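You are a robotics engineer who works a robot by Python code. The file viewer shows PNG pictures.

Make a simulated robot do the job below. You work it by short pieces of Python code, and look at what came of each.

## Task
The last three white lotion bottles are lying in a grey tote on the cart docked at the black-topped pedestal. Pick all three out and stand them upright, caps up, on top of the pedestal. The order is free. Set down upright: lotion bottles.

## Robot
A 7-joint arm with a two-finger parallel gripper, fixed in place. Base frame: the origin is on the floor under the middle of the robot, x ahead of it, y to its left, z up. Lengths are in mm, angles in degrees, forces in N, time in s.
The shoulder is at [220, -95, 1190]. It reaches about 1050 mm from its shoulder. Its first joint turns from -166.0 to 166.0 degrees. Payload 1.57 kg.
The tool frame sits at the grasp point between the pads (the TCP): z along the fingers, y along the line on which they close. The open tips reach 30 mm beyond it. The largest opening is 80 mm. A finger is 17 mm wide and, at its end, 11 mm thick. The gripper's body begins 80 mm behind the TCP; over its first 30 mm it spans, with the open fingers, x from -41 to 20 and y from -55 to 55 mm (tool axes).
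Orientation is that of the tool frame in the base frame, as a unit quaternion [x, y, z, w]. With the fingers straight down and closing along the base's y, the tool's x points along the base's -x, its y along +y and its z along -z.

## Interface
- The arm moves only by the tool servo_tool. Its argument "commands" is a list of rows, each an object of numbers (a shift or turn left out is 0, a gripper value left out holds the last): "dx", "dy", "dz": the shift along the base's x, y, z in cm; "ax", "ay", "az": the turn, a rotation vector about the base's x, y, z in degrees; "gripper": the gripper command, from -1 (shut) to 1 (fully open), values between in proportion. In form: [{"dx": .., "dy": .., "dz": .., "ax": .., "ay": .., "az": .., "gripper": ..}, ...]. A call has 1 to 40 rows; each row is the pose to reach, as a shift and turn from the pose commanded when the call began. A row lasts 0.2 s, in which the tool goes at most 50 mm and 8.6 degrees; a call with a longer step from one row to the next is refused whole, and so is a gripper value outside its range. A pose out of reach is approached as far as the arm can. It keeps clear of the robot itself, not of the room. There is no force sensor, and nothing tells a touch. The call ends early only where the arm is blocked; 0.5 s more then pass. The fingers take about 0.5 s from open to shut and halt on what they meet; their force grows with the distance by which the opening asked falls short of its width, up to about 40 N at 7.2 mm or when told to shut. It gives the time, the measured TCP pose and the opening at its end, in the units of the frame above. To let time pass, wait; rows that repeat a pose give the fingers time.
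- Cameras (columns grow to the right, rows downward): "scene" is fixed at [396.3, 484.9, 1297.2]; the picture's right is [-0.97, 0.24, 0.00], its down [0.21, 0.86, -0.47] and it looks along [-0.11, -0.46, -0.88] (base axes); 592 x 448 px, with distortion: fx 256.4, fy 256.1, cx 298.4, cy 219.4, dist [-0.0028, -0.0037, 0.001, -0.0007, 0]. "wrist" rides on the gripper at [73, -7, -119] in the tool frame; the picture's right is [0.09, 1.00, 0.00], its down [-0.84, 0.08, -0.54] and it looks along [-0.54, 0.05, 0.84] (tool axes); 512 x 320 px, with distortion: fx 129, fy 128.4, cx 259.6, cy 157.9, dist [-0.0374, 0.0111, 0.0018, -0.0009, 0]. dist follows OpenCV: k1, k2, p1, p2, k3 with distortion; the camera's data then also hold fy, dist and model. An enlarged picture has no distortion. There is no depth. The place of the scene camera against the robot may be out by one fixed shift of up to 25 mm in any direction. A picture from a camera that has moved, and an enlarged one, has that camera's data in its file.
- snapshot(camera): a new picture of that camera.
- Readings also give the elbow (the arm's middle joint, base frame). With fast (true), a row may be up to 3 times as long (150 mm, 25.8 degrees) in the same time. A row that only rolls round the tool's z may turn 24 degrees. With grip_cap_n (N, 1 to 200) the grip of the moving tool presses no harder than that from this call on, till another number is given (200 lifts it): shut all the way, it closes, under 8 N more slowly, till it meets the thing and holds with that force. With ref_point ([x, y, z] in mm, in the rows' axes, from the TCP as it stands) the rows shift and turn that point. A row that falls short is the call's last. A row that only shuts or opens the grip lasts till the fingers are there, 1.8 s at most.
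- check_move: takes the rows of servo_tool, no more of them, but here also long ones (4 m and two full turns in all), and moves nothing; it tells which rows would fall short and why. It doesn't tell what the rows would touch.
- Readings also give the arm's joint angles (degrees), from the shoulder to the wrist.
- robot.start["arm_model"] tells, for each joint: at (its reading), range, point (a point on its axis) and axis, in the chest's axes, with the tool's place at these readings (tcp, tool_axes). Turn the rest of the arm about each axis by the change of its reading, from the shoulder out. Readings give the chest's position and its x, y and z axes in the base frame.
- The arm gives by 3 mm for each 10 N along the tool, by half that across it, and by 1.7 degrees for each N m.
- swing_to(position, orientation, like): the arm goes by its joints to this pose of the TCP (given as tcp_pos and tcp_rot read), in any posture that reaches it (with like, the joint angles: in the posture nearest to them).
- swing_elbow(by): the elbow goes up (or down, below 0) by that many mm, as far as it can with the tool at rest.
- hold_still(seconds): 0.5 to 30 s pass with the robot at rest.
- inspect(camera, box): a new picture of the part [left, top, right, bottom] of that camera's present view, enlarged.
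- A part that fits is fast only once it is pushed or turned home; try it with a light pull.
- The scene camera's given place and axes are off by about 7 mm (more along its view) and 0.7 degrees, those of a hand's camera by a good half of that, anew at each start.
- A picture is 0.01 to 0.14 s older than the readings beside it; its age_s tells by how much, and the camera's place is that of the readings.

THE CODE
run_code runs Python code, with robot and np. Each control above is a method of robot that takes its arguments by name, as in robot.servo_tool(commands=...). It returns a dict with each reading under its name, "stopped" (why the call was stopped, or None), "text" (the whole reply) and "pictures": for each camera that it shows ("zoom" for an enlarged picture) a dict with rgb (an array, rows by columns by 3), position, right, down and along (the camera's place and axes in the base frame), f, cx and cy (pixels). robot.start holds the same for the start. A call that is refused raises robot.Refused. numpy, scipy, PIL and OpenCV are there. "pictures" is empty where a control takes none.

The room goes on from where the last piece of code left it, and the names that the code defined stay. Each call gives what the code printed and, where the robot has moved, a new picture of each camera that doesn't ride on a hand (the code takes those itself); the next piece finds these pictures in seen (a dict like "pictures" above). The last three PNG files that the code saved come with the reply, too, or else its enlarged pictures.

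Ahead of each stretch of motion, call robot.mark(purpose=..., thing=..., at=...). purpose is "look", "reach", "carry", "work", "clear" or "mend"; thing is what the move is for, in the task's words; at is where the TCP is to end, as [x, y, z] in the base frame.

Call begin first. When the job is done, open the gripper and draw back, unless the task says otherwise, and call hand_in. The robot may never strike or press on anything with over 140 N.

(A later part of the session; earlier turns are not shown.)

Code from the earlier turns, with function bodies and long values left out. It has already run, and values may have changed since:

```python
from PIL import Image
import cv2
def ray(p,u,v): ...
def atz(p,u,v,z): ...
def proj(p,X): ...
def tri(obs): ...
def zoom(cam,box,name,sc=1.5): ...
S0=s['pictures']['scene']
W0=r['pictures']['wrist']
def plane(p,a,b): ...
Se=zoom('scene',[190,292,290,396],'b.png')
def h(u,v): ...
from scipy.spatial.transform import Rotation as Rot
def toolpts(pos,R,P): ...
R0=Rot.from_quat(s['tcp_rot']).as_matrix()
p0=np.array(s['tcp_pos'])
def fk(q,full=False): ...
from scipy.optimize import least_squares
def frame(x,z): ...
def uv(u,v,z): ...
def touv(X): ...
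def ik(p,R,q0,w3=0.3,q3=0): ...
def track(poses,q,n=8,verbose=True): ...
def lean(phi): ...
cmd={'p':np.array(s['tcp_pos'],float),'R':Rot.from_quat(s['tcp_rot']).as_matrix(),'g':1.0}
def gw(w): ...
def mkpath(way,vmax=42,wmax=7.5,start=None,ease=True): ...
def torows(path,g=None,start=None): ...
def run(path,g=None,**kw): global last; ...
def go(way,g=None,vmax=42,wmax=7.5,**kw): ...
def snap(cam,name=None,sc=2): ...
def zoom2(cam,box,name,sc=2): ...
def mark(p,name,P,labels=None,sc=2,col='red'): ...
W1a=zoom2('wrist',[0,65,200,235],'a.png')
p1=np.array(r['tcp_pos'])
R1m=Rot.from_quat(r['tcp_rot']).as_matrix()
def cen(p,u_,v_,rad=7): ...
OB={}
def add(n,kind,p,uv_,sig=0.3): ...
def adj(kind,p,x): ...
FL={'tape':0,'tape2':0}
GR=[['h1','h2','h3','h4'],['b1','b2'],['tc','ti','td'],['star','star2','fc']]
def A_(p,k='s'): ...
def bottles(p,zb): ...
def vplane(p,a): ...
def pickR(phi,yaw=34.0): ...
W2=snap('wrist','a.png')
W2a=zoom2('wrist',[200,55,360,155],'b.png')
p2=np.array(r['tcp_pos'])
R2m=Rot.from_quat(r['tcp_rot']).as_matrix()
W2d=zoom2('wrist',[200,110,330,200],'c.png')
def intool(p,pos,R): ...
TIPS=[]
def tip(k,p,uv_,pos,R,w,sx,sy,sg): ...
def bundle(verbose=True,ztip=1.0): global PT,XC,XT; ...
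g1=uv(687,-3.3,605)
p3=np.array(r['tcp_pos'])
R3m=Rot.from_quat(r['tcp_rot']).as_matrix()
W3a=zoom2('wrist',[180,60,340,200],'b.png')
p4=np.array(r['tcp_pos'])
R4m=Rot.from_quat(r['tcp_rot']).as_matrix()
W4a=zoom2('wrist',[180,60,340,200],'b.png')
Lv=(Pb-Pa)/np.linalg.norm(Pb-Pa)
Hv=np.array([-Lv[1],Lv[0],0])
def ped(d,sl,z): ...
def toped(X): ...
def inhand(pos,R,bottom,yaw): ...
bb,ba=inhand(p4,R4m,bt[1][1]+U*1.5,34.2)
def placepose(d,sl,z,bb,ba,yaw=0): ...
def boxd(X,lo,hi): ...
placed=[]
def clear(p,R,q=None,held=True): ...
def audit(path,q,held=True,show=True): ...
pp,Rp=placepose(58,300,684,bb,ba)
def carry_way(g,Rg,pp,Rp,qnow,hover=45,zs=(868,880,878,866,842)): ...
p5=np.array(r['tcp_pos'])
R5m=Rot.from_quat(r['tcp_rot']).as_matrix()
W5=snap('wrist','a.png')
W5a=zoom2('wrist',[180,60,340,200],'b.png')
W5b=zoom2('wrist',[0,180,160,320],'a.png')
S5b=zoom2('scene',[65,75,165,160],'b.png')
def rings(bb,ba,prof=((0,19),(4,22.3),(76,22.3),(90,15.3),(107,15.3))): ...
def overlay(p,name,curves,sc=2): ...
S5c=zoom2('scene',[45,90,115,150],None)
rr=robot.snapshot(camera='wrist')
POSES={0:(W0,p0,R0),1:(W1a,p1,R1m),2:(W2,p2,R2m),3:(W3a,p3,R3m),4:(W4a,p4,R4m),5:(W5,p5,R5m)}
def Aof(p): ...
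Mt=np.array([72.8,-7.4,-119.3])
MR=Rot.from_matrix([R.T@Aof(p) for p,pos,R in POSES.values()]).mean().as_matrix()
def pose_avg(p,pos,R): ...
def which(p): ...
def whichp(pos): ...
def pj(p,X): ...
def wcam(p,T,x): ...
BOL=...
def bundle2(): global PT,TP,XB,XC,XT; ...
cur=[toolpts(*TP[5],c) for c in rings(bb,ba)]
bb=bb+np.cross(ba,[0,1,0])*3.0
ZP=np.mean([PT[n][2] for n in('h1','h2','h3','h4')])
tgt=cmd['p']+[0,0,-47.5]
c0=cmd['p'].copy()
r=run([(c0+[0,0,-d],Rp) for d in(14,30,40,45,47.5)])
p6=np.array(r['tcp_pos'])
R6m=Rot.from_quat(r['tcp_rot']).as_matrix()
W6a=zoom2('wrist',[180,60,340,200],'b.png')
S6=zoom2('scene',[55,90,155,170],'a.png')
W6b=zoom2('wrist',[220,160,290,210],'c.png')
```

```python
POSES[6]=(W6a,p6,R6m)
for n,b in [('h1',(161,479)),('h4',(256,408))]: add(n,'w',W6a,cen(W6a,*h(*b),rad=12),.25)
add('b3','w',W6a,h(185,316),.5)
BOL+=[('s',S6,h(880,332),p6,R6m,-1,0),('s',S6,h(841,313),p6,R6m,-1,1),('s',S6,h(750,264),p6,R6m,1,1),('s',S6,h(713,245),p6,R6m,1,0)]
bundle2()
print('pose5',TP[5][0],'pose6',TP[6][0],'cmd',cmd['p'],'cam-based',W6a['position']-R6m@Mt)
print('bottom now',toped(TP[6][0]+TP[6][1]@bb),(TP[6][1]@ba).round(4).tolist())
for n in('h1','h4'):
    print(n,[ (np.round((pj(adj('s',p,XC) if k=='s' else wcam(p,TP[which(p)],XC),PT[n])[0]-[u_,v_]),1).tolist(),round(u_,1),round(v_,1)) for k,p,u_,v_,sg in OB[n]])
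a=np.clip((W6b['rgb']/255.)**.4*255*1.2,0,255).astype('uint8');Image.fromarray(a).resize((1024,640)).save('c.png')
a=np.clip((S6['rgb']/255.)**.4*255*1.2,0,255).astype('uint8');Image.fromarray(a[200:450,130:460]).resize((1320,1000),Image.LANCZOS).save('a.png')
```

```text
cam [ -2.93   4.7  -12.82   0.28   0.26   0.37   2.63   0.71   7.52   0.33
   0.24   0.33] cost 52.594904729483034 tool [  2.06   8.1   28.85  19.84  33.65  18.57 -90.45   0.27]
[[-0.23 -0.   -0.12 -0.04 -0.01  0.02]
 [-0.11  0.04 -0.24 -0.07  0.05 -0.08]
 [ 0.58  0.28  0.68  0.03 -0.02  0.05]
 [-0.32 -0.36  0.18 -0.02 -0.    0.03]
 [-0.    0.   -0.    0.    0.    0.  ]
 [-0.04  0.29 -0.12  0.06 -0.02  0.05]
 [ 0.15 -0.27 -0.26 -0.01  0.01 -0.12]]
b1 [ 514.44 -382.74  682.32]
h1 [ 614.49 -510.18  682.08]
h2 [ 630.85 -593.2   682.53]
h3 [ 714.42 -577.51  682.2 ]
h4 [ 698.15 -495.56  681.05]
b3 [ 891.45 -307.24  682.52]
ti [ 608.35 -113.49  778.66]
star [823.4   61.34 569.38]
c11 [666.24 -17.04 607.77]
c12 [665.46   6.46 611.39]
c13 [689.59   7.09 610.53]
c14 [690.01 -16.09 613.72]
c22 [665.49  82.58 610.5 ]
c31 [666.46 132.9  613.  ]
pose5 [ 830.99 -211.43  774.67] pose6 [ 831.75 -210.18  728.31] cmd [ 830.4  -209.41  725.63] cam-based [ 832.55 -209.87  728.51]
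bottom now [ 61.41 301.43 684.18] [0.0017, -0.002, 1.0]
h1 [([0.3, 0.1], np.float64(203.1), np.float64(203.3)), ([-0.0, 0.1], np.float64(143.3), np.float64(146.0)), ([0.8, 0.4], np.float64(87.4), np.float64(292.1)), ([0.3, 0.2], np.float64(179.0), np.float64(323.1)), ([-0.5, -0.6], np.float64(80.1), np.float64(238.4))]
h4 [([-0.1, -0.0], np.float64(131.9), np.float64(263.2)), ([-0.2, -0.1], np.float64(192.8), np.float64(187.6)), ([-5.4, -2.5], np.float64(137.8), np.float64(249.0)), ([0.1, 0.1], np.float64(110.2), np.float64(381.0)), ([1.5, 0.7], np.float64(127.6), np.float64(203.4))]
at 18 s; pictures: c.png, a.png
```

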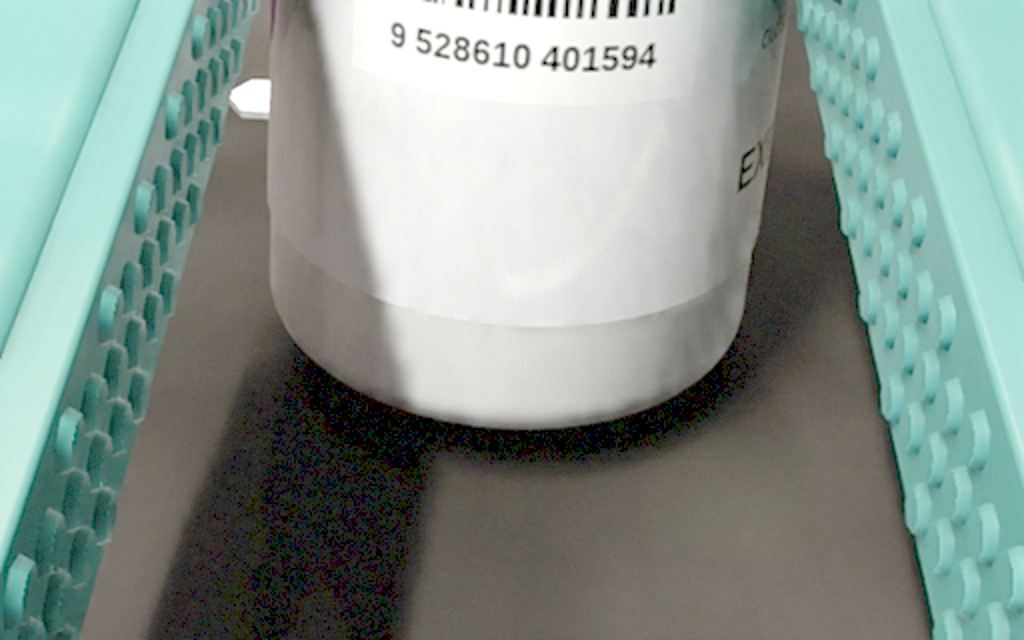

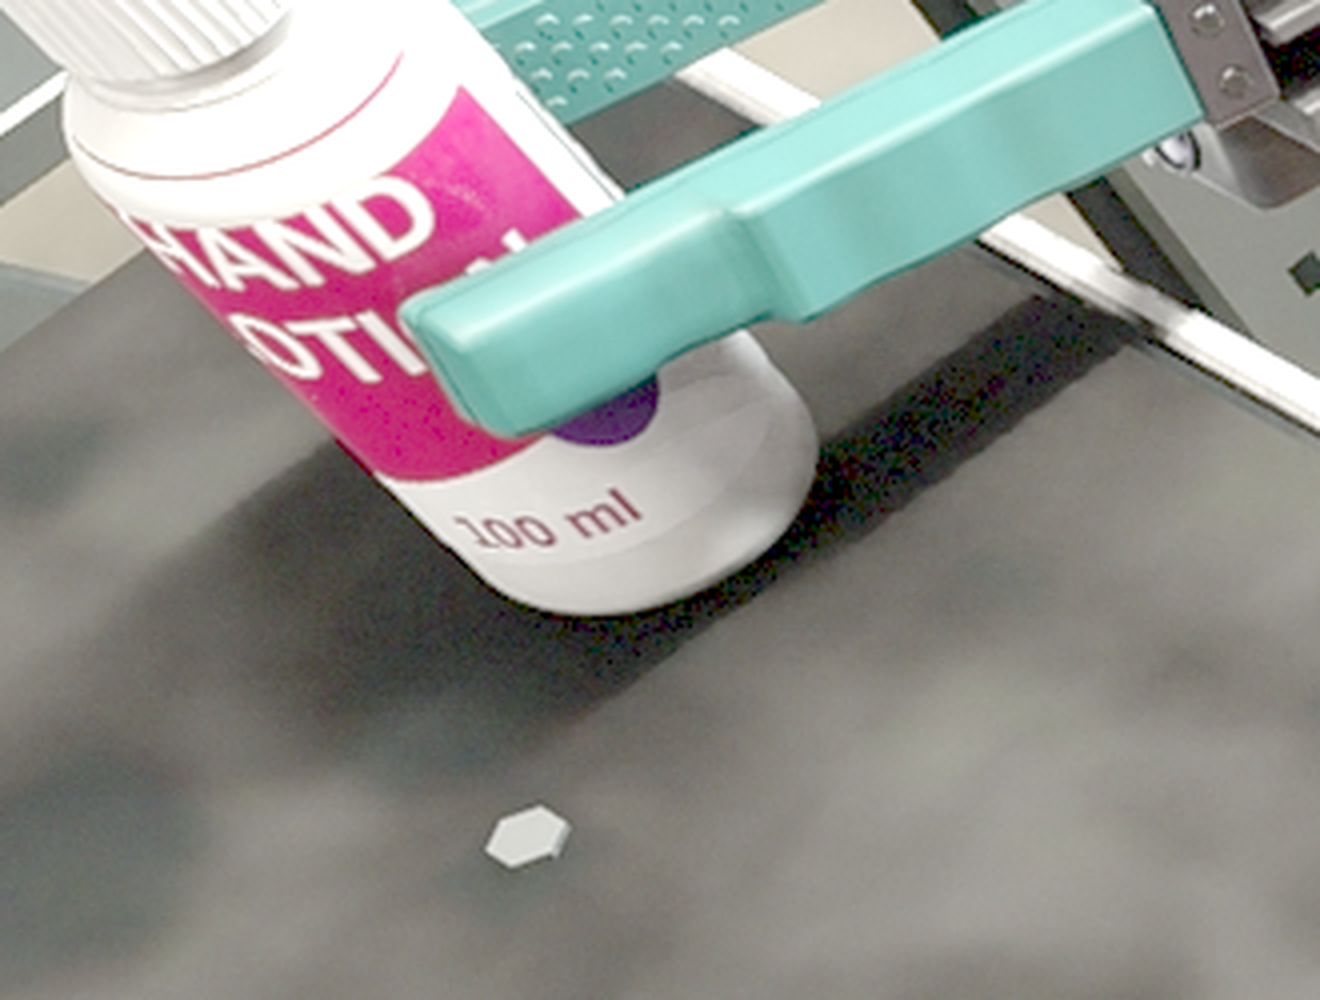

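```python
OB['h4'][2]=('w',W5a,*h(262,491),.25)
bundle2()
# silhouette fit of the held bottle (tool frame)
def sil(p,T,bb_,ba_,prof):
    pts=np.vstack([pj(p,toolpts(*T,c)) for c in rings(bb_,ba_,prof)]).astype(np.float32)
    return cv2.convexHull(pts)
def prof_body(rad,cr,top=72): return [(cr-cr*np.cos(a),rad-cr+cr*np.sin(a)) for a in np.linspace(0,np.pi/2,5)]+[(top,rad)]
EB=[('w',W6b,[(268,180),(271,290),(300,350),(360,393),(440,420),(530,429),(620,416),(700,378),(741,320),(768,170)]),
    ('s',S6,[(365,566),(420,619),(500,684),(530,702),(560,707),(600,699),(640,676),(662,648),(668,625),(655,594)])]
EC=[('w',W6a,[(520,125),(447,170),(590,175)]),('s',S6,[(227,355),(260,311),(315,296),(380,332),(265,405)])]
def fb(x):
    b=np.array([x[0],x[1],x[2]]);a=np.array([np.cos(x[3]),x[4],np.sin(x[3])]);a/=np.linalg.norm(a);res=[]
    for E,pr in((EB,prof_body(x[5],x[6])),(EC,[(x[7]-17,x[8]),(x[7]-1,x[8]),(x[7],x[8]-1)])):
        for k,p,pts in E:
            P=adj('s',p,XC) if k=='s' else wcam(p,TP[6],XC);hl=sil(P,TP[6],b,a,pr)
            mm=np.linalg.norm(P['position']-TP[6][0])/P['f']
            res+=[cv2.pointPolygonTest(hl,h(*q),True)*mm/.4 for q in pts]
    return np.r_[res,(x[6]-3.5)/1,x[1]/.7,x[4]/.01,(x[5]-22.4)/.4]
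o=least_squares(fb,[bb[0],0,bb[2],np.arctan2(ba[2],ba[0]),0,22.3,3.5,107,15.3],diff_step=None,x_scale=[1,1,1,.01,.01,1,1,1,1],jac=lambda x:np.stack([(fb(x+d)-fb(x-d))/2/d.sum() for d in np.diag([.1,.1,.1,.002,.002,.1,.1,.1,.1])],1))
print(o.x,np.degrees(o.x[3]),o.cost,bb)
print('bottom',toped(TP[6][0]+TP[6][1]@o.x[:3]))
```

```text
cam [ -2.92   4.75 -12.96   0.27   0.26   0.38   2.61   0.67   7.58   0.33
   0.25   0.32] cost 23.50158046610174 tool [  2.04   8.1   28.9   19.83  33.65  18.57 -90.37   0.27]
[[-0.21 -0.04 -0.13 -0.04 -0.01  0.02]
 [-0.17  0.06 -0.21 -0.08  0.05 -0.09]
 [ 0.56  0.29  0.66  0.02 -0.02  0.05]
 [-0.35 -0.37  0.2  -0.02 -0.    0.03]
 [-0.    0.    0.   -0.    0.   -0.  ]
 [ 0.14  0.06 -0.36  0.01 -0.    0.01]
 [ 0.05 -0.02 -0.06  0.02 -0.01 -0.09]]
b1 [ 514.48 -382.87  682.21]
h1 [ 614.53 -510.19  682.09]
h2 [ 630.94 -593.56  682.33]
h3 [ 714.43 -577.16  682.41]
h4 [ 697.98 -494.15  681.99]
b3 [ 891.5  -307.22  682.37]
ti [ 608.36 -113.47  778.6 ]
star [823.27  61.37 569.41]
c11 [666.19 -17.03 607.76]
c12 [665.41   6.47 611.36]
c13 [689.54   7.11 610.52]
c14 [689.96 -16.07 613.71]
c22 [665.43  82.58 610.47]
c31 [666.38 132.88 612.97]
[-45.41   0.35   5.82   0.2   -0.    23.69   4.78 107.24  15.58] 11.54189381019931 49.889008055346665 [-46.     0.     5.07]
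bottom [ 62.16 301.53 685.12]
at 18 s; pictures: none, as the robot has not moved
```

```python
r=run([(cmd['p']+[0,0,-3.5],Rp)])
p7=np.array(r['tcp_pos']);R7m=Rot.from_quat(r['tcp_rot']).as_matrix()
W7a=zoom2('wrist',[180,60,340,200],'b.png')
S7=zoom2('scene',[55,90,155,170],None)
W7b=zoom2('wrist',[220,160,290,210],None)
def gam(p,name,g=.45,crop=None,sc=2):
    a=np.clip((p['rgb']/255.)**g*255*1.15,0,255).astype('uint8')
    if crop: a=a[crop[1]:crop[3],crop[0]:crop[2]]
    Image.fromarray(a).resize((a.shape[1]*sc,a.shape[0]*sc),Image.LANCZOS).save(name)
gam(W7b,'c.png');gam(S7,'a.png',crop=(130,200,460,450),sc=4)
def shift(a,b,box):
    x0,y0,x1,y1=box;ga=cv2.cvtColor(a['rgb'],cv2.COLOR_RGB2GRAY).astype(np.float32)[y0:y1,x0:x1];gb=cv2.cvtColor(b['rgb'],cv2.COLOR_RGB2GRAY).astype(np.float32)[y0:y1,x0:x1]
    w=np.eye(2,3,dtype=np.float32);_,w=cv2.findTransformECC(ga,gb,w,cv2.MOTION_TRANSLATION,(3,200,1e-6),None,5);return w[:,2]
print('bottle',shift(S6,S7,(105,140,250,260)),'gripper',shift(S6,S7,(360,110,500,230)),'px/mm z',pj(A_(S7),p7+[0,0,-1])-pj(A_(S7),p7))
print('in hand',shift(W6a,W7a,(215,170,290,250)),'far',shift(W6a,W7a,(130,10,220,130)))
```

```text
t 18.0 rows 1 stopped None uvz [ 573.53 -634.68  723.6 ] err [-1.1  -0.39  1.47] [0.22 0.05 0.1 ] w 44.1 q [54.0, 109.9, 33.6, 65.8, 42.1, 86.2, -12.5]
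bottle [1.76 1.05] gripper [4.47 4.88] px/mm z [[1.27 1.41]]
in hand [0.01 0.  ] far [0.2  0.19]
at 18 s; pictures: scene, b.png, c.png, a.png
```

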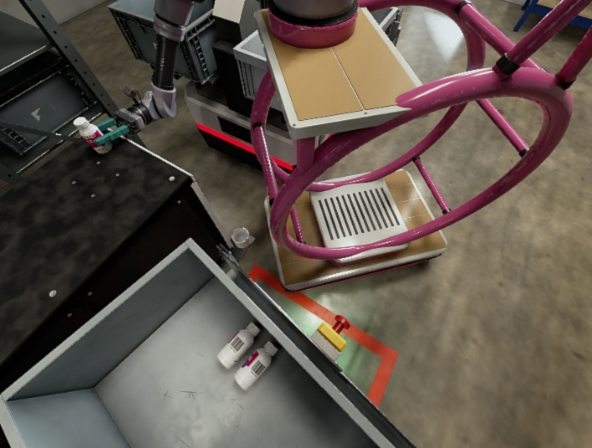

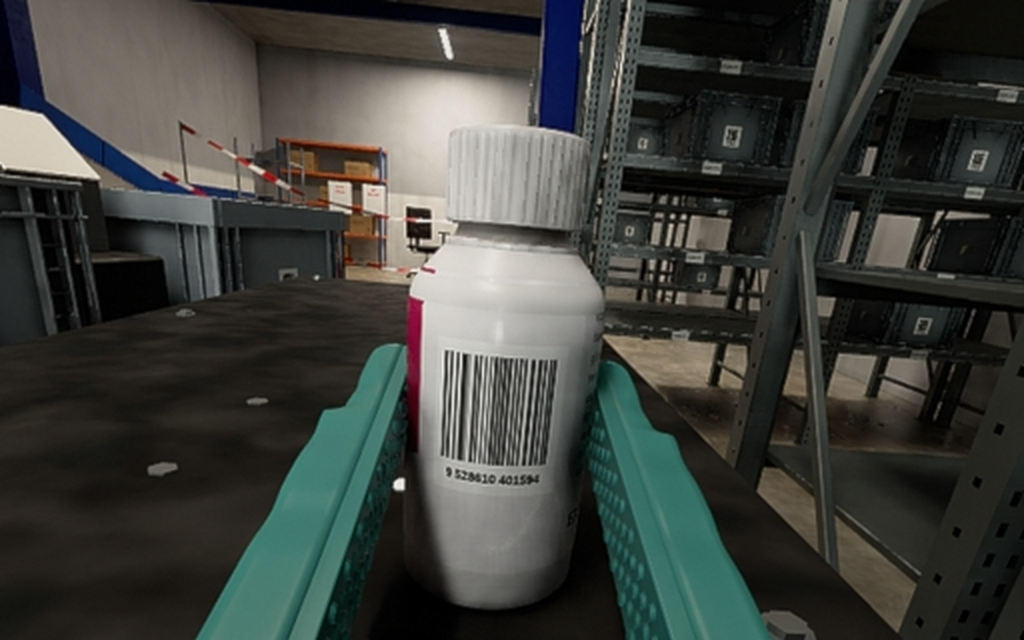

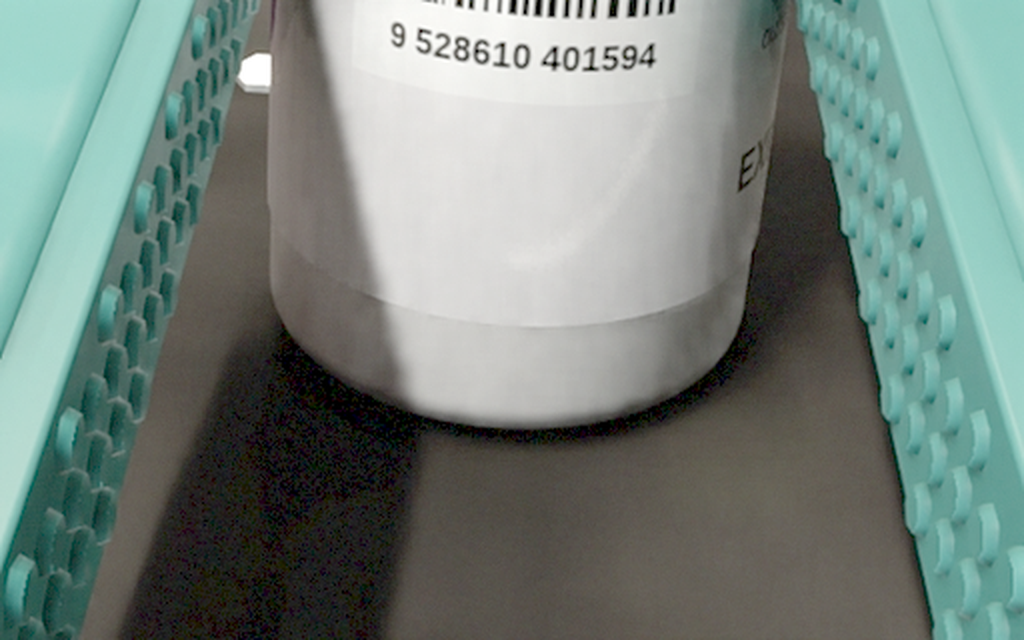

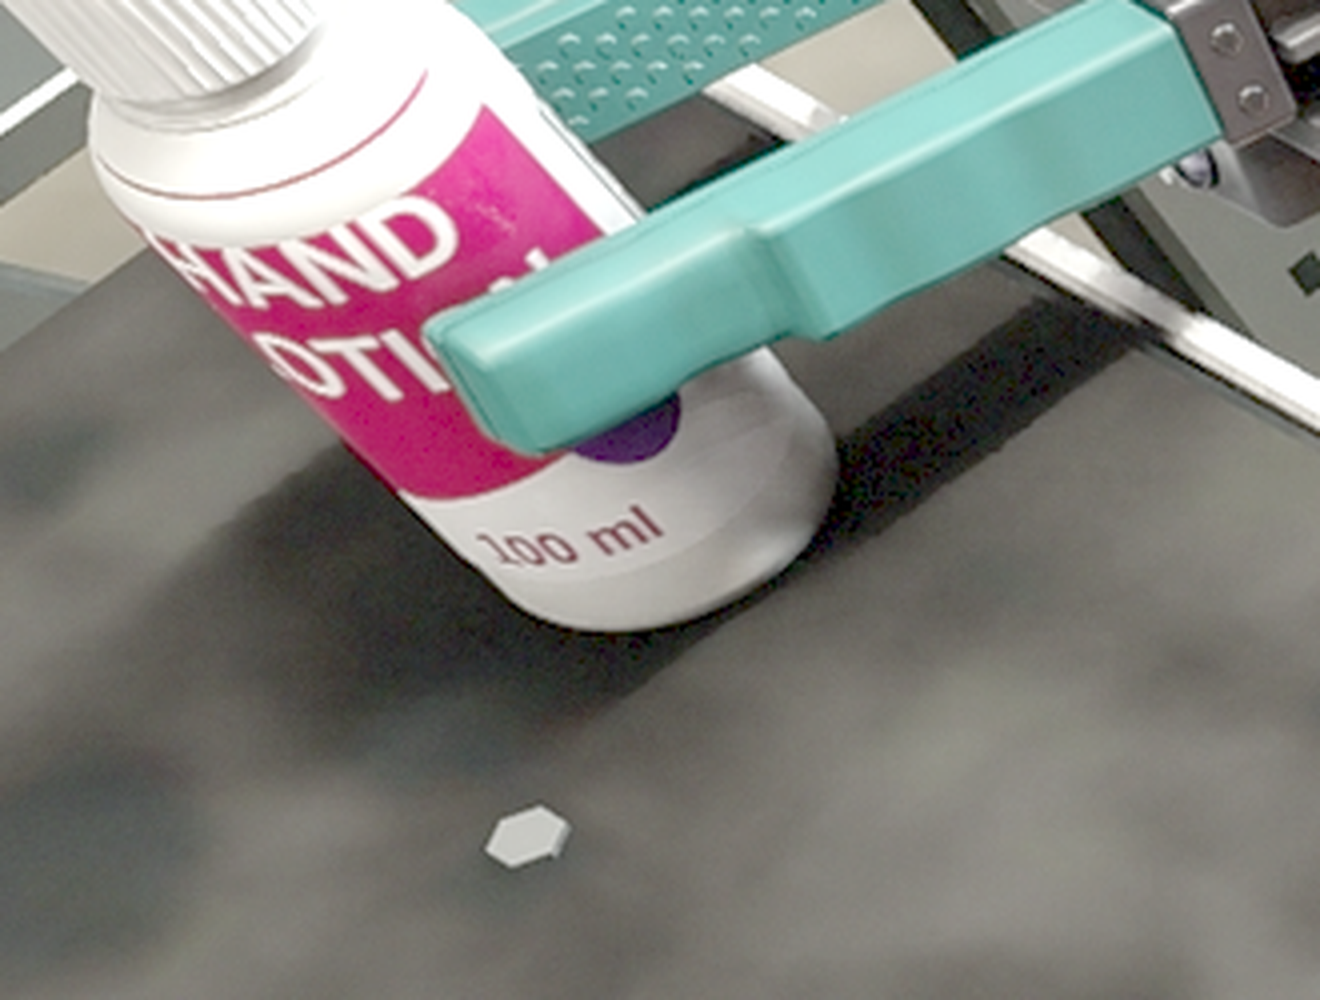

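```python
ZSET=cmd['p'][2];print('set-down TCP z',ZSET)
robot.mark(purpose='clear',thing='lotion bottle',at=(cmd['p']+[0,0,95]-Hv*25).round().tolist())
r=run([(cmd['p'],Rp)],gw(66))
W8a=zoom2('wrist',[180,60,340,200],'b.png')
print('bottle moved in wrist view',shift(W7a,W8a,(215,170,290,250)))
placed.append(cmd['p']+Rp@bb)
bt=bottles(A_(Se),591)
Wc3=wcam(W3a,TP[3],XC);Wc2=wcam(W2a,TP[2],XC)
# side silhouettes in the wrist view from above
for nm,pts in [('b1',[(309,500),(430,500)]),('b2',[(503,520),(628,520)]),('b3',[(652,540),(780,540)])]:
    X=[touv(atz(Wc2,*h(*q),591)) for q in pts];print(nm,(X[0]+X[1])/2,X[1][1]-X[0][1])
for q in [(228,18),(240,40),(215,45),(185,35)]:
    o_,d_=ray(A_(S0),*q);hh=np.array([.707,.707,0]);print(q,o_+d_*(-110-o_@hh)/(d_@hh))
print(r['elbow'])
```

```text
set-down TCP z 722.1338662139672
t 18.7 rows 1 stopped None uvz [ 574.7  -634.37  724.6 ] err [-0.3   0.51  2.47] [0.33 0.01 0.  ] w 66.3 q [53.9, 110.0, 33.6, 65.7, 42.1, 86.2, -12.5]
bottle moved in wrist view [ 0.74 -0.21]
1 cap [623.05  -4.05 591.  ] bottom [728.7   -3.13 591.  ] w 44.9 len 105.7 ang 34.2
2 cap [623.18  71.43 591.  ] bottom [729.13  73.81 591.  ] w 43.9 len 106.0 ang 35.0
3 cap [623.74 134.22 591.  ] bottom [729.62 134.47 591.  ] w 43.3 len 105.9 ang 33.8
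b1 [707.93  -3.03 591.  ] 46.68769235941314
b2 [709.26  74.38 591.  ] 49.20730498018496
b3 [712.16 135.88 591.  ] 51.30038200518976
(228, 18) [ 386.8  -542.39  837.46]
(240, 40) [ 361.06 -516.65  778.15]
(215, 45) [ 455.96 -611.54  723.92]
(185, 35) [ 568.14 -723.73  717.88]
[473.2, -403.5, 1007.0]
at 19 s; pictures: scene, b.png
```

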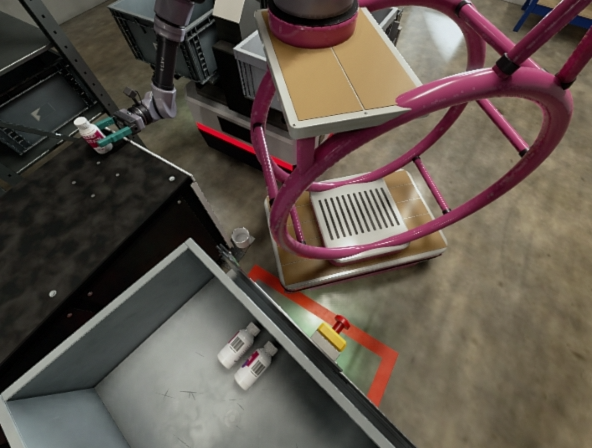

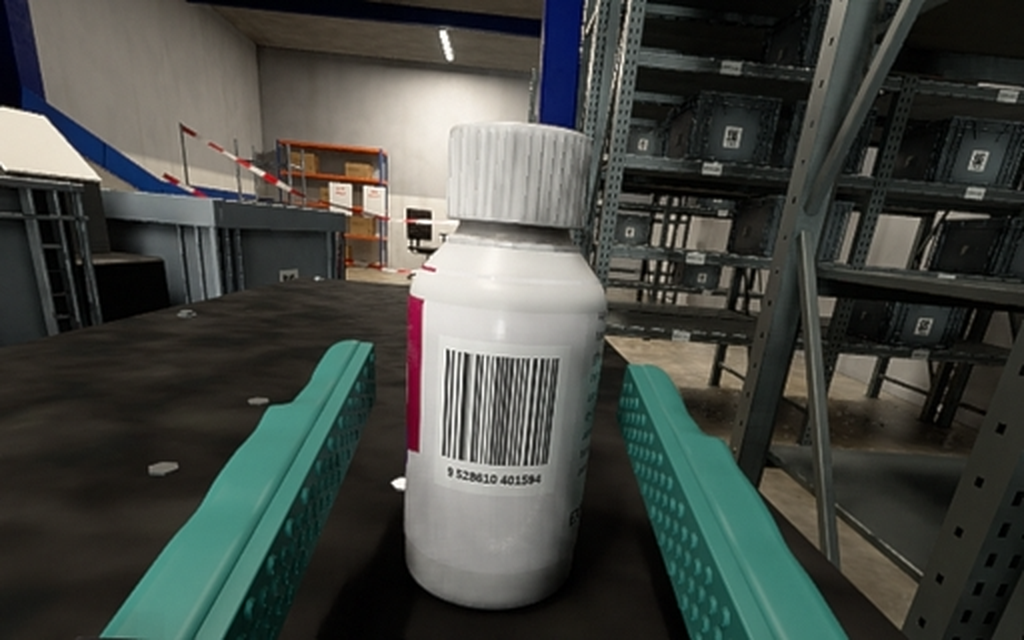

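```python
print('true pick-1 pose',touv(TP[3][0]),'commanded',touv(g1))
def back_way(g,Rg,pp,Rp,zend=655,zs=(872,884,884,874,856)):
    t=touv(g);q_=[-50,60,10,87,-21,51,9]
    qa,_=ik(uv(t[0]+16,t[1]-4,850),Rg,q_,q3=8);qb,e=ik(pp+[0,0,110]-Hv*22,Rp,[35,95,0,90,65,125,-50],q3=8,w3=3)
    way=[(pp+[0,0,45]-Hv*8,Rp),(pp+[0,0,100]-Hv*22-Lv*3,Rp)]
    for a,zz in list(zip([.12,.3,.5,.7,.87],zs))[::-1]:
        p,R=fk(qa+(qb-qa)*a);way.append((np.r_[p[:2],zz],R))
    way+=[(uv(t[0]+16,t[1]-4,825),Rg),(uv(t[0]+8,t[1],730),Rg),(uv(t[0]+1,t[1],zend),Rg)]
    return way
g2=uv(687,71.3,603.5);Rg2=pickR(11,34.6)
pa=mkpath(back_way(g2,Rg2,cmd['p'],Rp),vmax=45,wmax=8)
audit(pa,r['joint angles'],held=False)
print(len(pa),robot.check_move(commands=torows(pa))['text'])
```

```text
true pick-1 pose [685.75  -3.42 604.14] commanded [687.   -3.3 605. ]
0 [ 828. -212.  744.] [ 55. 107.  34.  70.  43.  85. -13.] 0.0 [('fing-placed0', 19), ('body-ped', 26), ('fing-ped', 34)]
1 [ 820. -218.  788.] [ 58. 102.  34.  78.  45.  83. -14.] 0.0 [('fing-placed0', 18), ('body-ped', 57), ('body-placed0', 76)]
2 [ 813. -218.  829.] [ 59.  96.  34.  85.  47.  81. -15.] 0.0 [('fing-placed0', 33), ('body-placed0', 80), ('body-ped', 87)]
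3 [ 814. -176.  843.] [ 56.  94.  34.  87.  44.  80. -12.] 0.0 [('fing-placed0', 31), ('body-placed0', 46), ('body-ped', 84)]
4 [ 813. -134.  849.] [ 52.  92.  34.  87.  41.  79. -10.] 0.0 [('body-placed0', 18), ('fing-placed0', 30), ('flange-placed0', 57)]
5 [809. -93. 855.] [48. 90. 34. 87. 37. 78. -7.] 0.0 [('body-placed0', 15), ('flange-placed0', 38), ('fing-placed0', 40)]
6 [800. -56. 861.] [44. 88. 34. 87. 33. 77. -5.] 0.0 [('body-placed0', 20), ('wrist-placed0', 25), ('flange-placed0', 33)]
7 [790. -19. 865.] [40. 86. 34. 88. 29. 77. -2.] 0.0 [('wrist-placed0', 10), ('body-placed0', 27), ('flange-placed0', 40)]
8 [778.  16. 869.] [36. 84. 34. 88. 25. 76.  0.] 0.0 [('wrist-placed0', 9), ('body-placed0', 54), ('flange-placed0', 57)]
9 [764.  48. 873.] [32. 83. 34. 88. 21. 75.  3.] 0.0 [('wrist-placed0', 23), ('flange-placed0', 83), ('body-placed0', 89)]
10 [747.  77. 876.] [28. 80. 34. 89. 18. 74.  5.] 0.0 [('wrist-placed0', 47), ('flange-placed0', 113), ('body-placed0', 124)]
11 [732. 102. 879.] [24. 78. 34. 89. 14. 73.  7.] 0.0 [('wrist-placed0', 77), ('flange-placed0', 146), ('body-placed0', 151)]
12 [716. 127. 881.] [20. 77. 34. 89.  9. 73.  9.] 0.0 [('wrist-placed0', 111), ('fing-wallL', 154), ('fing-wallN', 155)]
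13 [702. 150. 883.] [16. 75. 34. 89.  5. 73. 11.] 0.0 [('fing-wallL', 135), ('fing-wallN', 137), ('wrist-placed0', 149)]
14 [687. 173. 884.] [11. 74. 34. 88.  0. 73. 12.] 0.0 [('fing-wallL', 114), ('fing-wallN', 120), ('body-ped', 186)]
15 [674. 195. 884.] [ 7. 73. 34. 87. -5. 74. 14.] 0.0 [('fing-wallL', 95), ('fing-wallN', 105), ('body-wallL', 191)]
16 [662. 215. 884.] [ 3. 72. 34. 87. -9. 74. 15.] 0.0 [('fing-wallL', 84), ('fing-wallN', 94), ('body-wallL', 171)]
17 [651. 234. 884.] [ -1.  70.  34.  86. -14.  73.  17.] 0.0 [('fing-wallL', 80), ('fing-wallN', 85), ('body-wallL', 156)]
18 [640. 253. 884.] [ -5.  69.  34.  86. -18.  73.  18.] 0.0 [('fing-wallL', 74), ('fing-wallN', 78), ('body-wallL', 144)]
19 [627. 275. 884.] [-10.  68.  34.  86. -22.  72.  19.] 0.0 [('fing-wallL', 68), ('fing-wallN', 75), ('body-wallL', 139)]
20 [617. 298. 883.] [-14.  67.  34.  85. -27.  71.  20.] 0.0 [('fing-wallL', 66), ('fing-wallN', 77), ('body-wallL', 140)]
21 [607. 322. 880.] [-19.  67.  34.  84. -31.  70.  22.] 0.0 [('fing-wallL', 64), ('fing-wallN', 81), ('body-wallL', 140)]
22 [597. 347. 876.] [-23.  67.  34.  83. -36.  69.  23.] 0.0 [('fing-wallL', 68), ('fing-wallN', 82), ('body-wallL', 144)]
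23 [585. 374. 870.] [-27.  67.  34.  82. -40.  67.  24.] 0.0 [('fing-wallL', 81), ('fing-wallN', 83), ('body-wallL', 153)]
24 [570. 403. 860.] [-31.  67.  34.  82. -45.  65.  26.] 0.0 [('fing-wallN', 83), ('fing-wallL', 101), ('body-wallL', 162)]
25 [554. 434. 843.] [-36.  69.  34.  80. -50.  62.  28.] 0.0 [('fing-wallN', 83), ('fing-wallL', 126), ('body-wallN', 169)]
26 [546. 447. 804.] [-38.  73.  34.  77. -54.  60.  30.] 0.0 [('fing-wallN', 78), ('body-wallN', 136), ('fing-wallL', 138)]
27 [541. 446. 760.] [-38.  78.  34.  75. -56.  58.  32.] 0.0 [('fing-wallN', 74), ('body-wallN', 103), ('cam-wallN', 110)]
28 [538. 444. 715.] [-39.  83.  34.  72. -59.  56.  33.] 0.0 [('cam-wallN', 66), ('fing-wallN', 70), ('body-wallN', 81)]
29 [534. 442. 671.] [-39.  88.  34.  68. -60.  55.  33.] 0.0 [('cam-wallN', 24), ('fing-wallN', 66), ('flange-wallN', 69)]
30 [533. 441. 655.] [-40.  90.  34.  67. -61.  55.  33.] 0.0 [('cam-wallN', 11), ('flange-wallN', 64), ('fing-wallN', 64)]
31 every row is in reach
at 19 s; pictures: scene
```

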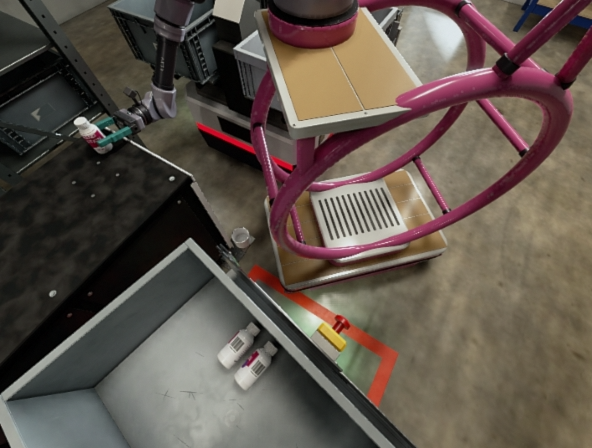

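```python
def arc(g,Rg,pp,Rp,zs,pull):
    t=touv(g);q_=[-50,60,10,87,-21,51,9]
    qa,_=ik(uv(t[0]+16,t[1]-4,850),Rg,q_,q3=8);qb,e=ik(pp+[0,0,110]-Hv*22,Rp,[35,95,0,90,65,125,-50],q3=8,w3=3)
    way=[]
    for a,zz,k in zip([.12,.3,.5,.7,.87],zs,pull):
        p,R=fk(qa+(qb-qa)*a);way.append((np.r_[p[:2],zz]-Hv*k,R))
    return way
def back_way(g,Rg,pp,Rp,zend=655,zs=(872,895,912,915,895),pull=(0,0,15,35,30)):
    t=touv(g)
    way=[(pp+[0,0,45]-Hv*8,Rp),(pp+[0,0,115]-Hv*26-Lv*3,Rp)]+arc(g,Rg,pp,Rp,zs,pull)[::-1]
    way+=[(uv(t[0]+16,t[1]-4,825),Rg),(uv(t[0]+8,t[1],730),Rg),(uv(t[0]+1,t[1],zend),Rg)]
    return way
def worst(path,q,held):
    q=np.array(q,float);q3=q[2];W={}
    for i,(p,R) in enumerate(path):
        q,e=ik(p,R,q,q3=q3)
        for k,v in clear(p,R,q,held).items():
            if k not in W or v<W[k][0]: W[k]=(int(v),i)
    W=dict(sorted(W.items(),key=lambda kv:kv[1][0])[:9]);print(W);return W
pa=mkpath(back_way(g2,Rg2,cmd['p'],Rp),vmax=45,wmax=8)
Wd=worst(pa,r['joint angles'],False)
ck=robot.check_move(commands=torows(pa))['text'];print(len(pa),ck)
if ck=='every row is in reach' and all(v[0]>=40 for k,v in Wd.items() if 'placed' in k and not k.startswith('fing')):
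    robot.mark(purpose='reach',thing='lotion bottle',at=g2.round().tolist())
    r=run(pa,[gw(66)]*8+[gw(54)]*(len(pa)-8))
    p9=np.array(r['tcp_pos']);R9m=Rot.from_quat(r['tcp_rot']).as_matrix()
    W9a=zoom2('wrist',[195,70,335,175],'b.png')
    S9=zoom2('scene',[100,220,290,390],'c.png')
```

```text
{'cam-wallN': (11, 31), 'fing-placed0': (18, 1), 'body-ped': (26, 0), 'fing-ped': (34, 0), 'body-placed0': (50, 6), 'wrist-placed0': (62, 8), 'flange-ped': (63, 0), 'flange-wallN': (64, 31), 'fing-wallN': (64, 31)}
32 every row is in reach
t 26.1 rows 32 stopped None uvz [688.92  73.27 658.3 ] err [-0.32  2.15  3.3 ] [ 0.03  0.06 -0.14] w 54.0 q [-49.0, 85.1, 16.3, 67.2, -32.4, 47.1, 21.9]
at 26 s; pictures: scene, b.png, c.png
```

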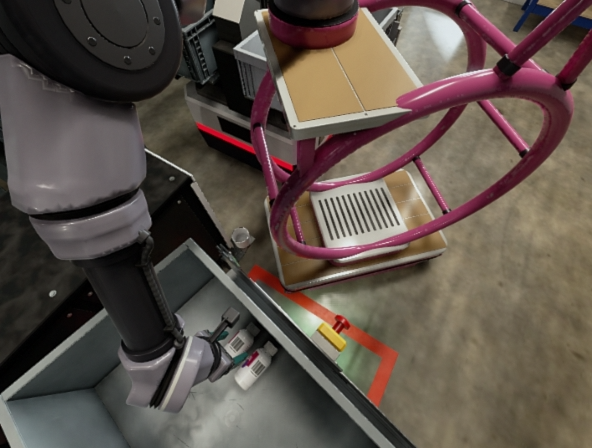

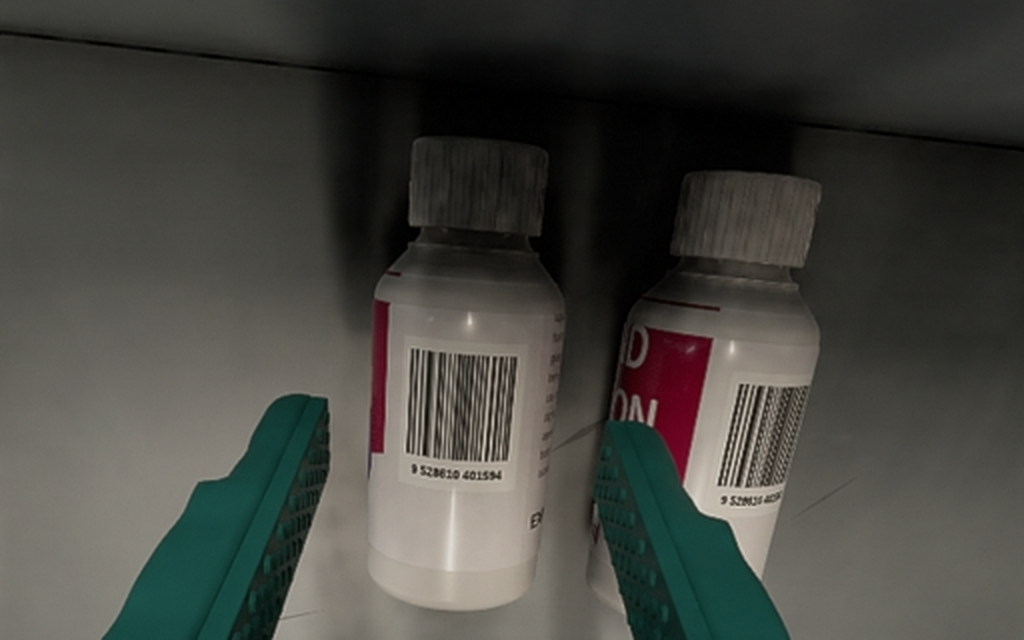

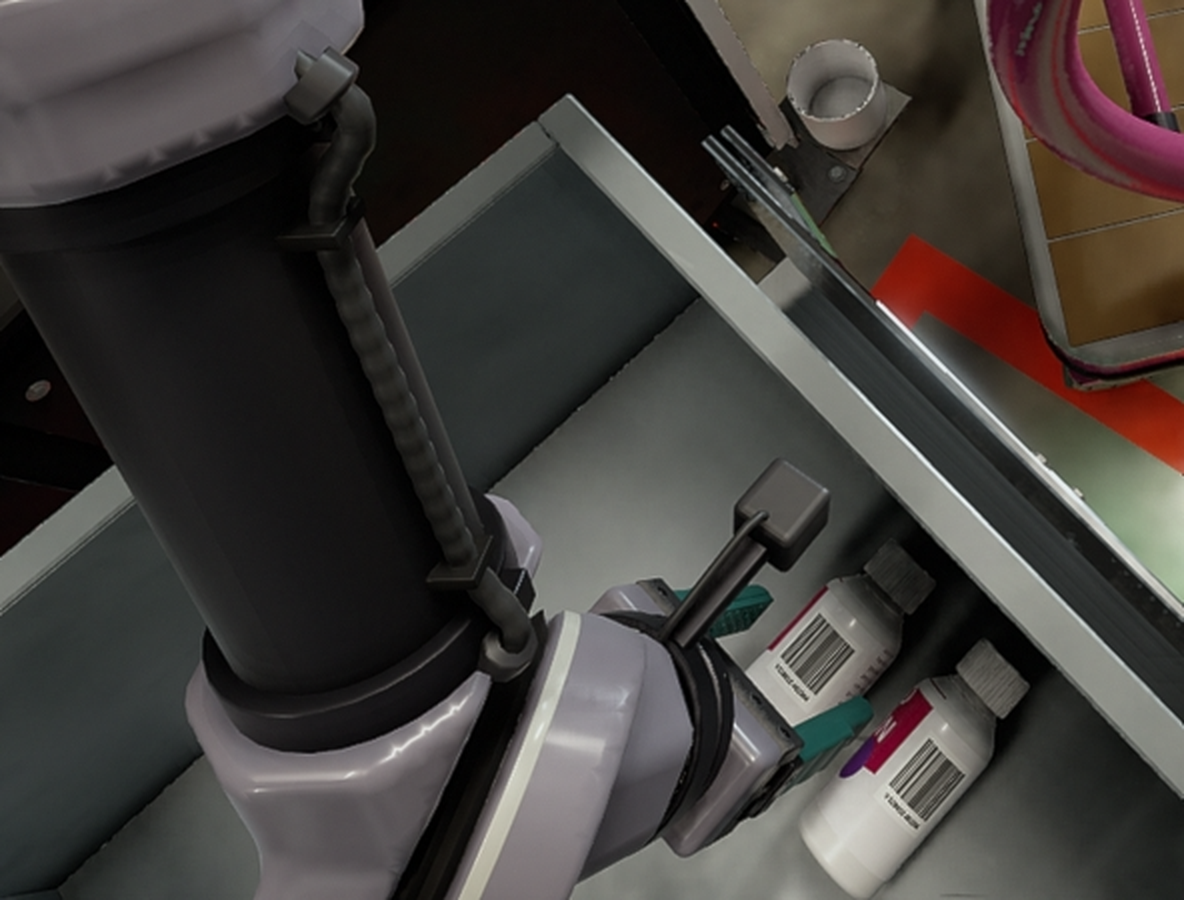

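```python
def locate(p,pos,R,obs):
    T0=pose_avg(p,pos,R)
    def f(d):
        T=(T0[0]+d[:3],Rot.from_rotvec(np.radians(d[3:])).as_matrix()@T0[1]);c=wcam(p,T,XC)
        return np.r_[np.concatenate([(pj(c,PT[n])[0]-h(*q))/(p['f']/129)/.25 for n,q in obs]),d[:3]/1.5,d[3:]/.12]
    d=least_squares(f,np.zeros(6)).x
    return T0[0]+d[:3],Rot.from_rotvec(np.radians(d[3:])).as_matrix()@T0[1]
T9=locate(W9a,p9,R9m,[('c21',(411,348)),('c22',(517,356)),('c23',(508,462)),('c24',(406,454)),('c31',(740,384)),('c34',(719,485))])
print('true',touv(T9[0]),'cmd',touv(cmd['p']))
c9=wcam(W9a,T9,XC)
def centre_from_edges(c,l,r_,z=591,rad=23.2):
    out=[]
    for q,sg in((l,1),(r_,-1)):
        if q is None: continue
        o_,d_=ray(c,*h(*q));X=touv(o_+d_*(z-o_[2])/d_[2]);dd=touv(d_)
        out.append((X[0],X[1]+sg*rad*np.hypot(dd[1],dd[2])/abs(dd[2])))
    return np.round(out,1).tolist()
print('b2',centre_from_edges(c9,(372,330),(565,330)),centre_from_edges(c9,(369,540),(540,540)))
print('b3',centre_from_edges(c9,(620,360),(818,360)),centre_from_edges(c9,(589,560),(768,560)))
gam(W9a,'b.png',g=.6)
```

```text
true [688.05  72.61 657.96] cmd [688.   71.3 655. ]
b2 [[665.4, 72.0], [660.8, 72.0]] [[720.2, 73.8], [716.1, 73.0]]
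b3 [[666.6, 133.8], [661.8, 133.8]] [[720.7, 134.4], [716.3, 134.2]]
at 26 s; pictures: b.png
```

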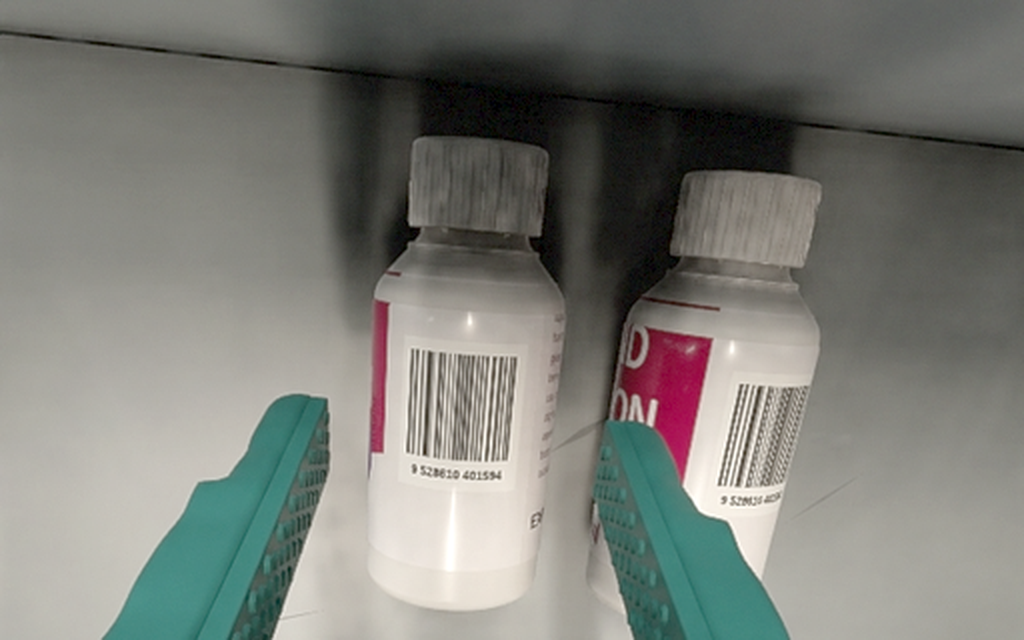

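```python
g2=uv(686.5,69.9,604)
robot.mark(purpose='reach',thing='lotion bottle',at=g2.round().tolist())
r=run([(uv(687.5,69.9,641),Rg2),(uv(687,69.9,624),Rg2),(uv(686.7,69.9,611),Rg2),(g2,Rg2)])
p10=np.array(r['tcp_pos']);R10m=Rot.from_quat(r['tcp_rot']).as_matrix()
W10a=zoom2('wrist',[180,60,340,200],None);gam(W10a,'b.png',g=.6)
S10=zoom2('scene',[170,280,290,400],'c.png')
```

```text
t 27.4 rows 4 stopped None uvz [686.98  70.   605.2 ] err [0.35 0.35 1.2 ] [ 0.03  0.06 -0.14] w 54.0 q [-49.5, 91.9, 15.9, 60.3, -32.3, 47.0, 20.5]
at 27 s; pictures: scene, b.png, c.png
```

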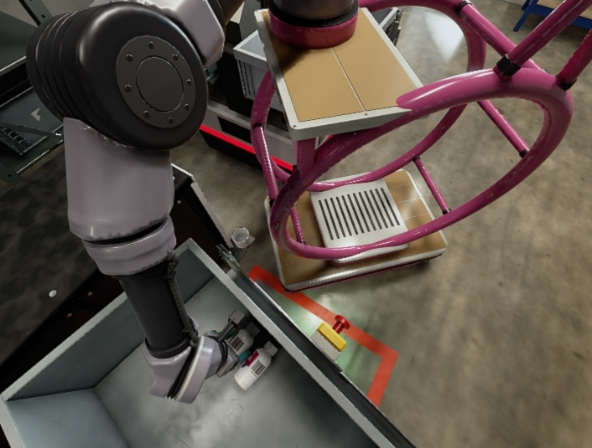

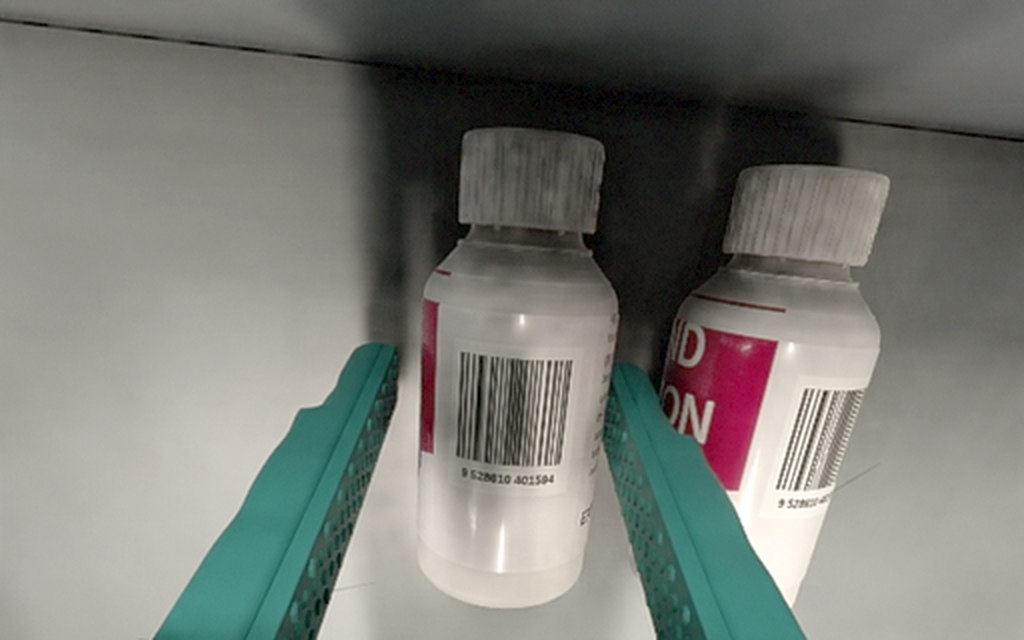

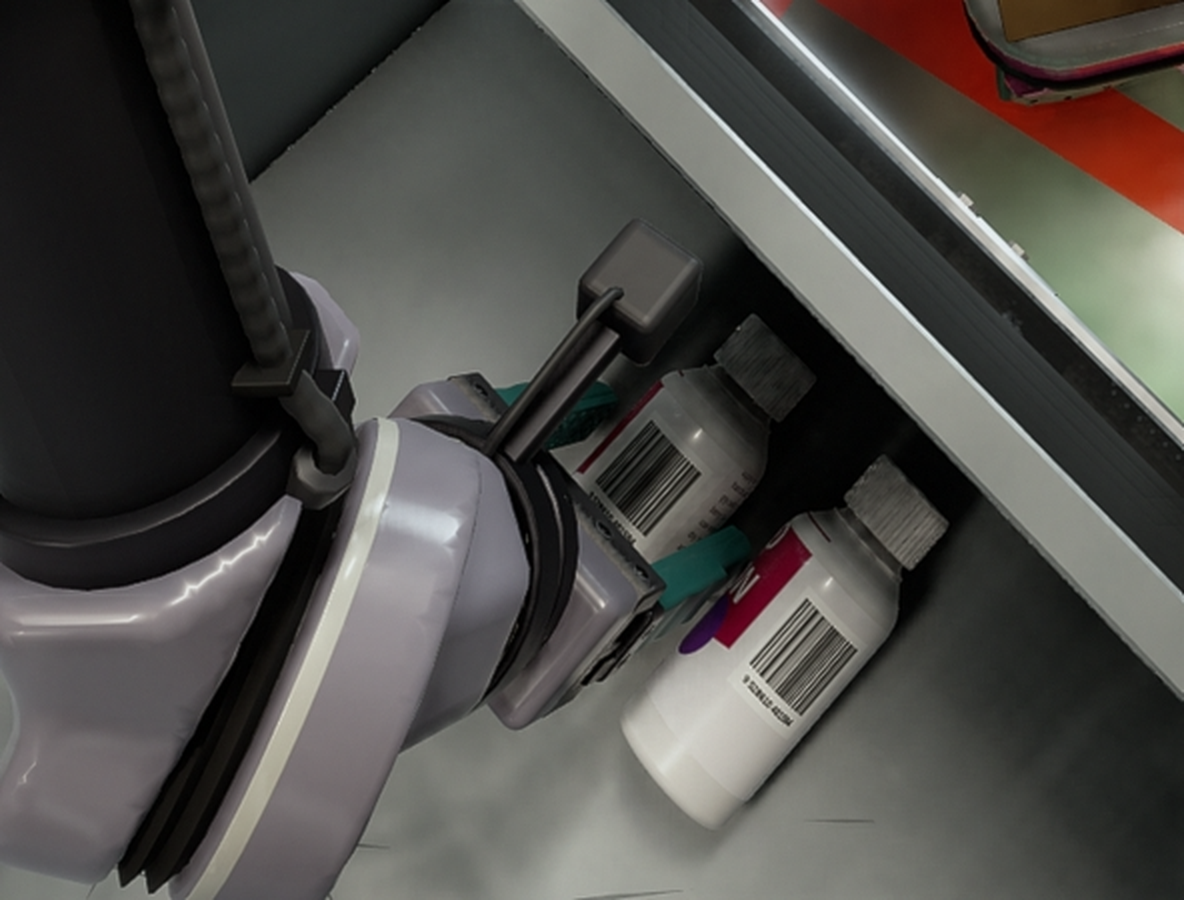

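```python
r=run([(cmd['p'],cmd['R'])],-1,grip_cap_n=28)
W11a=zoom2('wrist',[180,60,340,200],None);gam(W11a,'b.png',g=.6)
def carry_way(g,Rg,pp,Rp,hover=25,zs=(872,895,912,915,895),pull=(0,0,15,35,25)):
    t=touv(g)
    return [(uv(t[0]+10,t[1],720),Rg),(uv(t[0]+16,t[1]-4,825),Rg)]+arc(g,Rg,pp,Rp,zs,pull)+[(pp+[0,0,105]-Hv*6-Lv*3,Rp),(pp+[0,0,hover],Rp)]
pp1=pp.copy();pp1[2]=ZSET
pp2=pp1-Lv*97
pa=mkpath(carry_way(g2,Rg2,pp2,Rp),vmax=45,wmax=8)
Wd=worst(pa,r['joint angles'],True)
ck=robot.check_move(commands=torows(pa))['text'];print(len(pa),ck)
```

```text
t 28.5 rows 1 stopped None uvz [686.93  70.27 605.5 ] err [0.15 0.55 1.5 ] [-0.17  0.24 -0.35] w 44.3 q [-49.6, 92.0, 15.9, 60.0, -32.3, 47.5, 20.2]
{'cam-wallN': (5, 0), 'bot-ped': (16, 31), 'bot-wallN': (16, 0), 'body-ped': (23, 31), 'fing-placed0': (33, 30), 'fing-ped': (34, 31), 'bot-placed0': (50, 31), 'wrist-wallN': (51, 0), 'flange-ped': (61, 31)}
32 every row is in reach
at 29 s; pictures: scene, b.png
```

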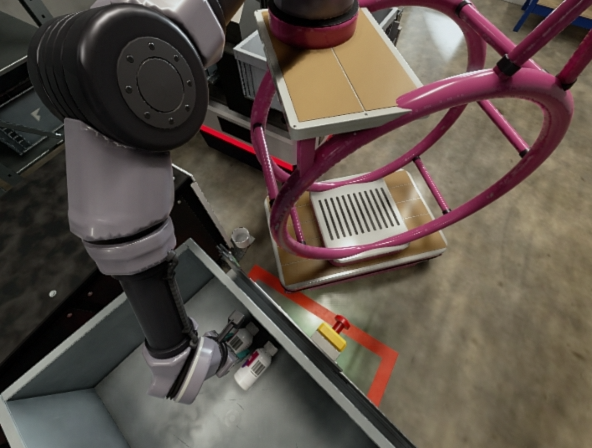

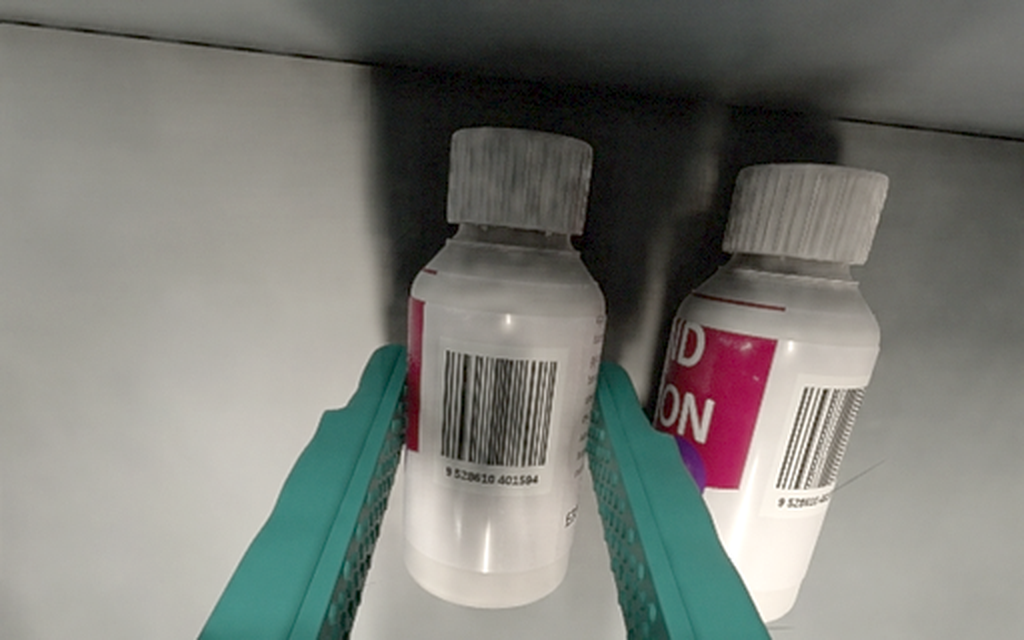

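```python
pa=pa+[(pp2+[0,0,d],Rp) for d in(14,6,1)]
robot.mark(purpose='carry',thing='lotion bottle',at=pp2.round().tolist())
r=run(pa)
p12=np.array(r['tcp_pos']);R12m=Rot.from_quat(r['tcp_rot']).as_matrix()
W12a=zoom2('wrist',[180,60,340,200],'b.png')
S12=zoom2('scene',[60,90,190,200],'a.png')
W12b=zoom2('wrist',[220,160,290,210],None);gam(W12b,'c.png')
print(pose_avg(W12a,p12,R12m)[0],'first',pose_avg(W7a,p7,R7m)[0],shift(W7a,W12a,(215,170,290,250)))
```

```text
t 36.0 rows 35 stopped None uvz [ 555.49 -540.07  725.7 ] err [0.27 0.01 2.57] [ 0.38 -0.32  0.06] w 44.3 q [58.9, 110.0, 32.7, 82.6, 45.2, 80.0, -24.6]
[ 762.78 -141.91  725.46] first [ 830.71 -210.92  725.03] [0.03 0.  ]
at 36 s; pictures: scene, b.png, a.png, c.png
```

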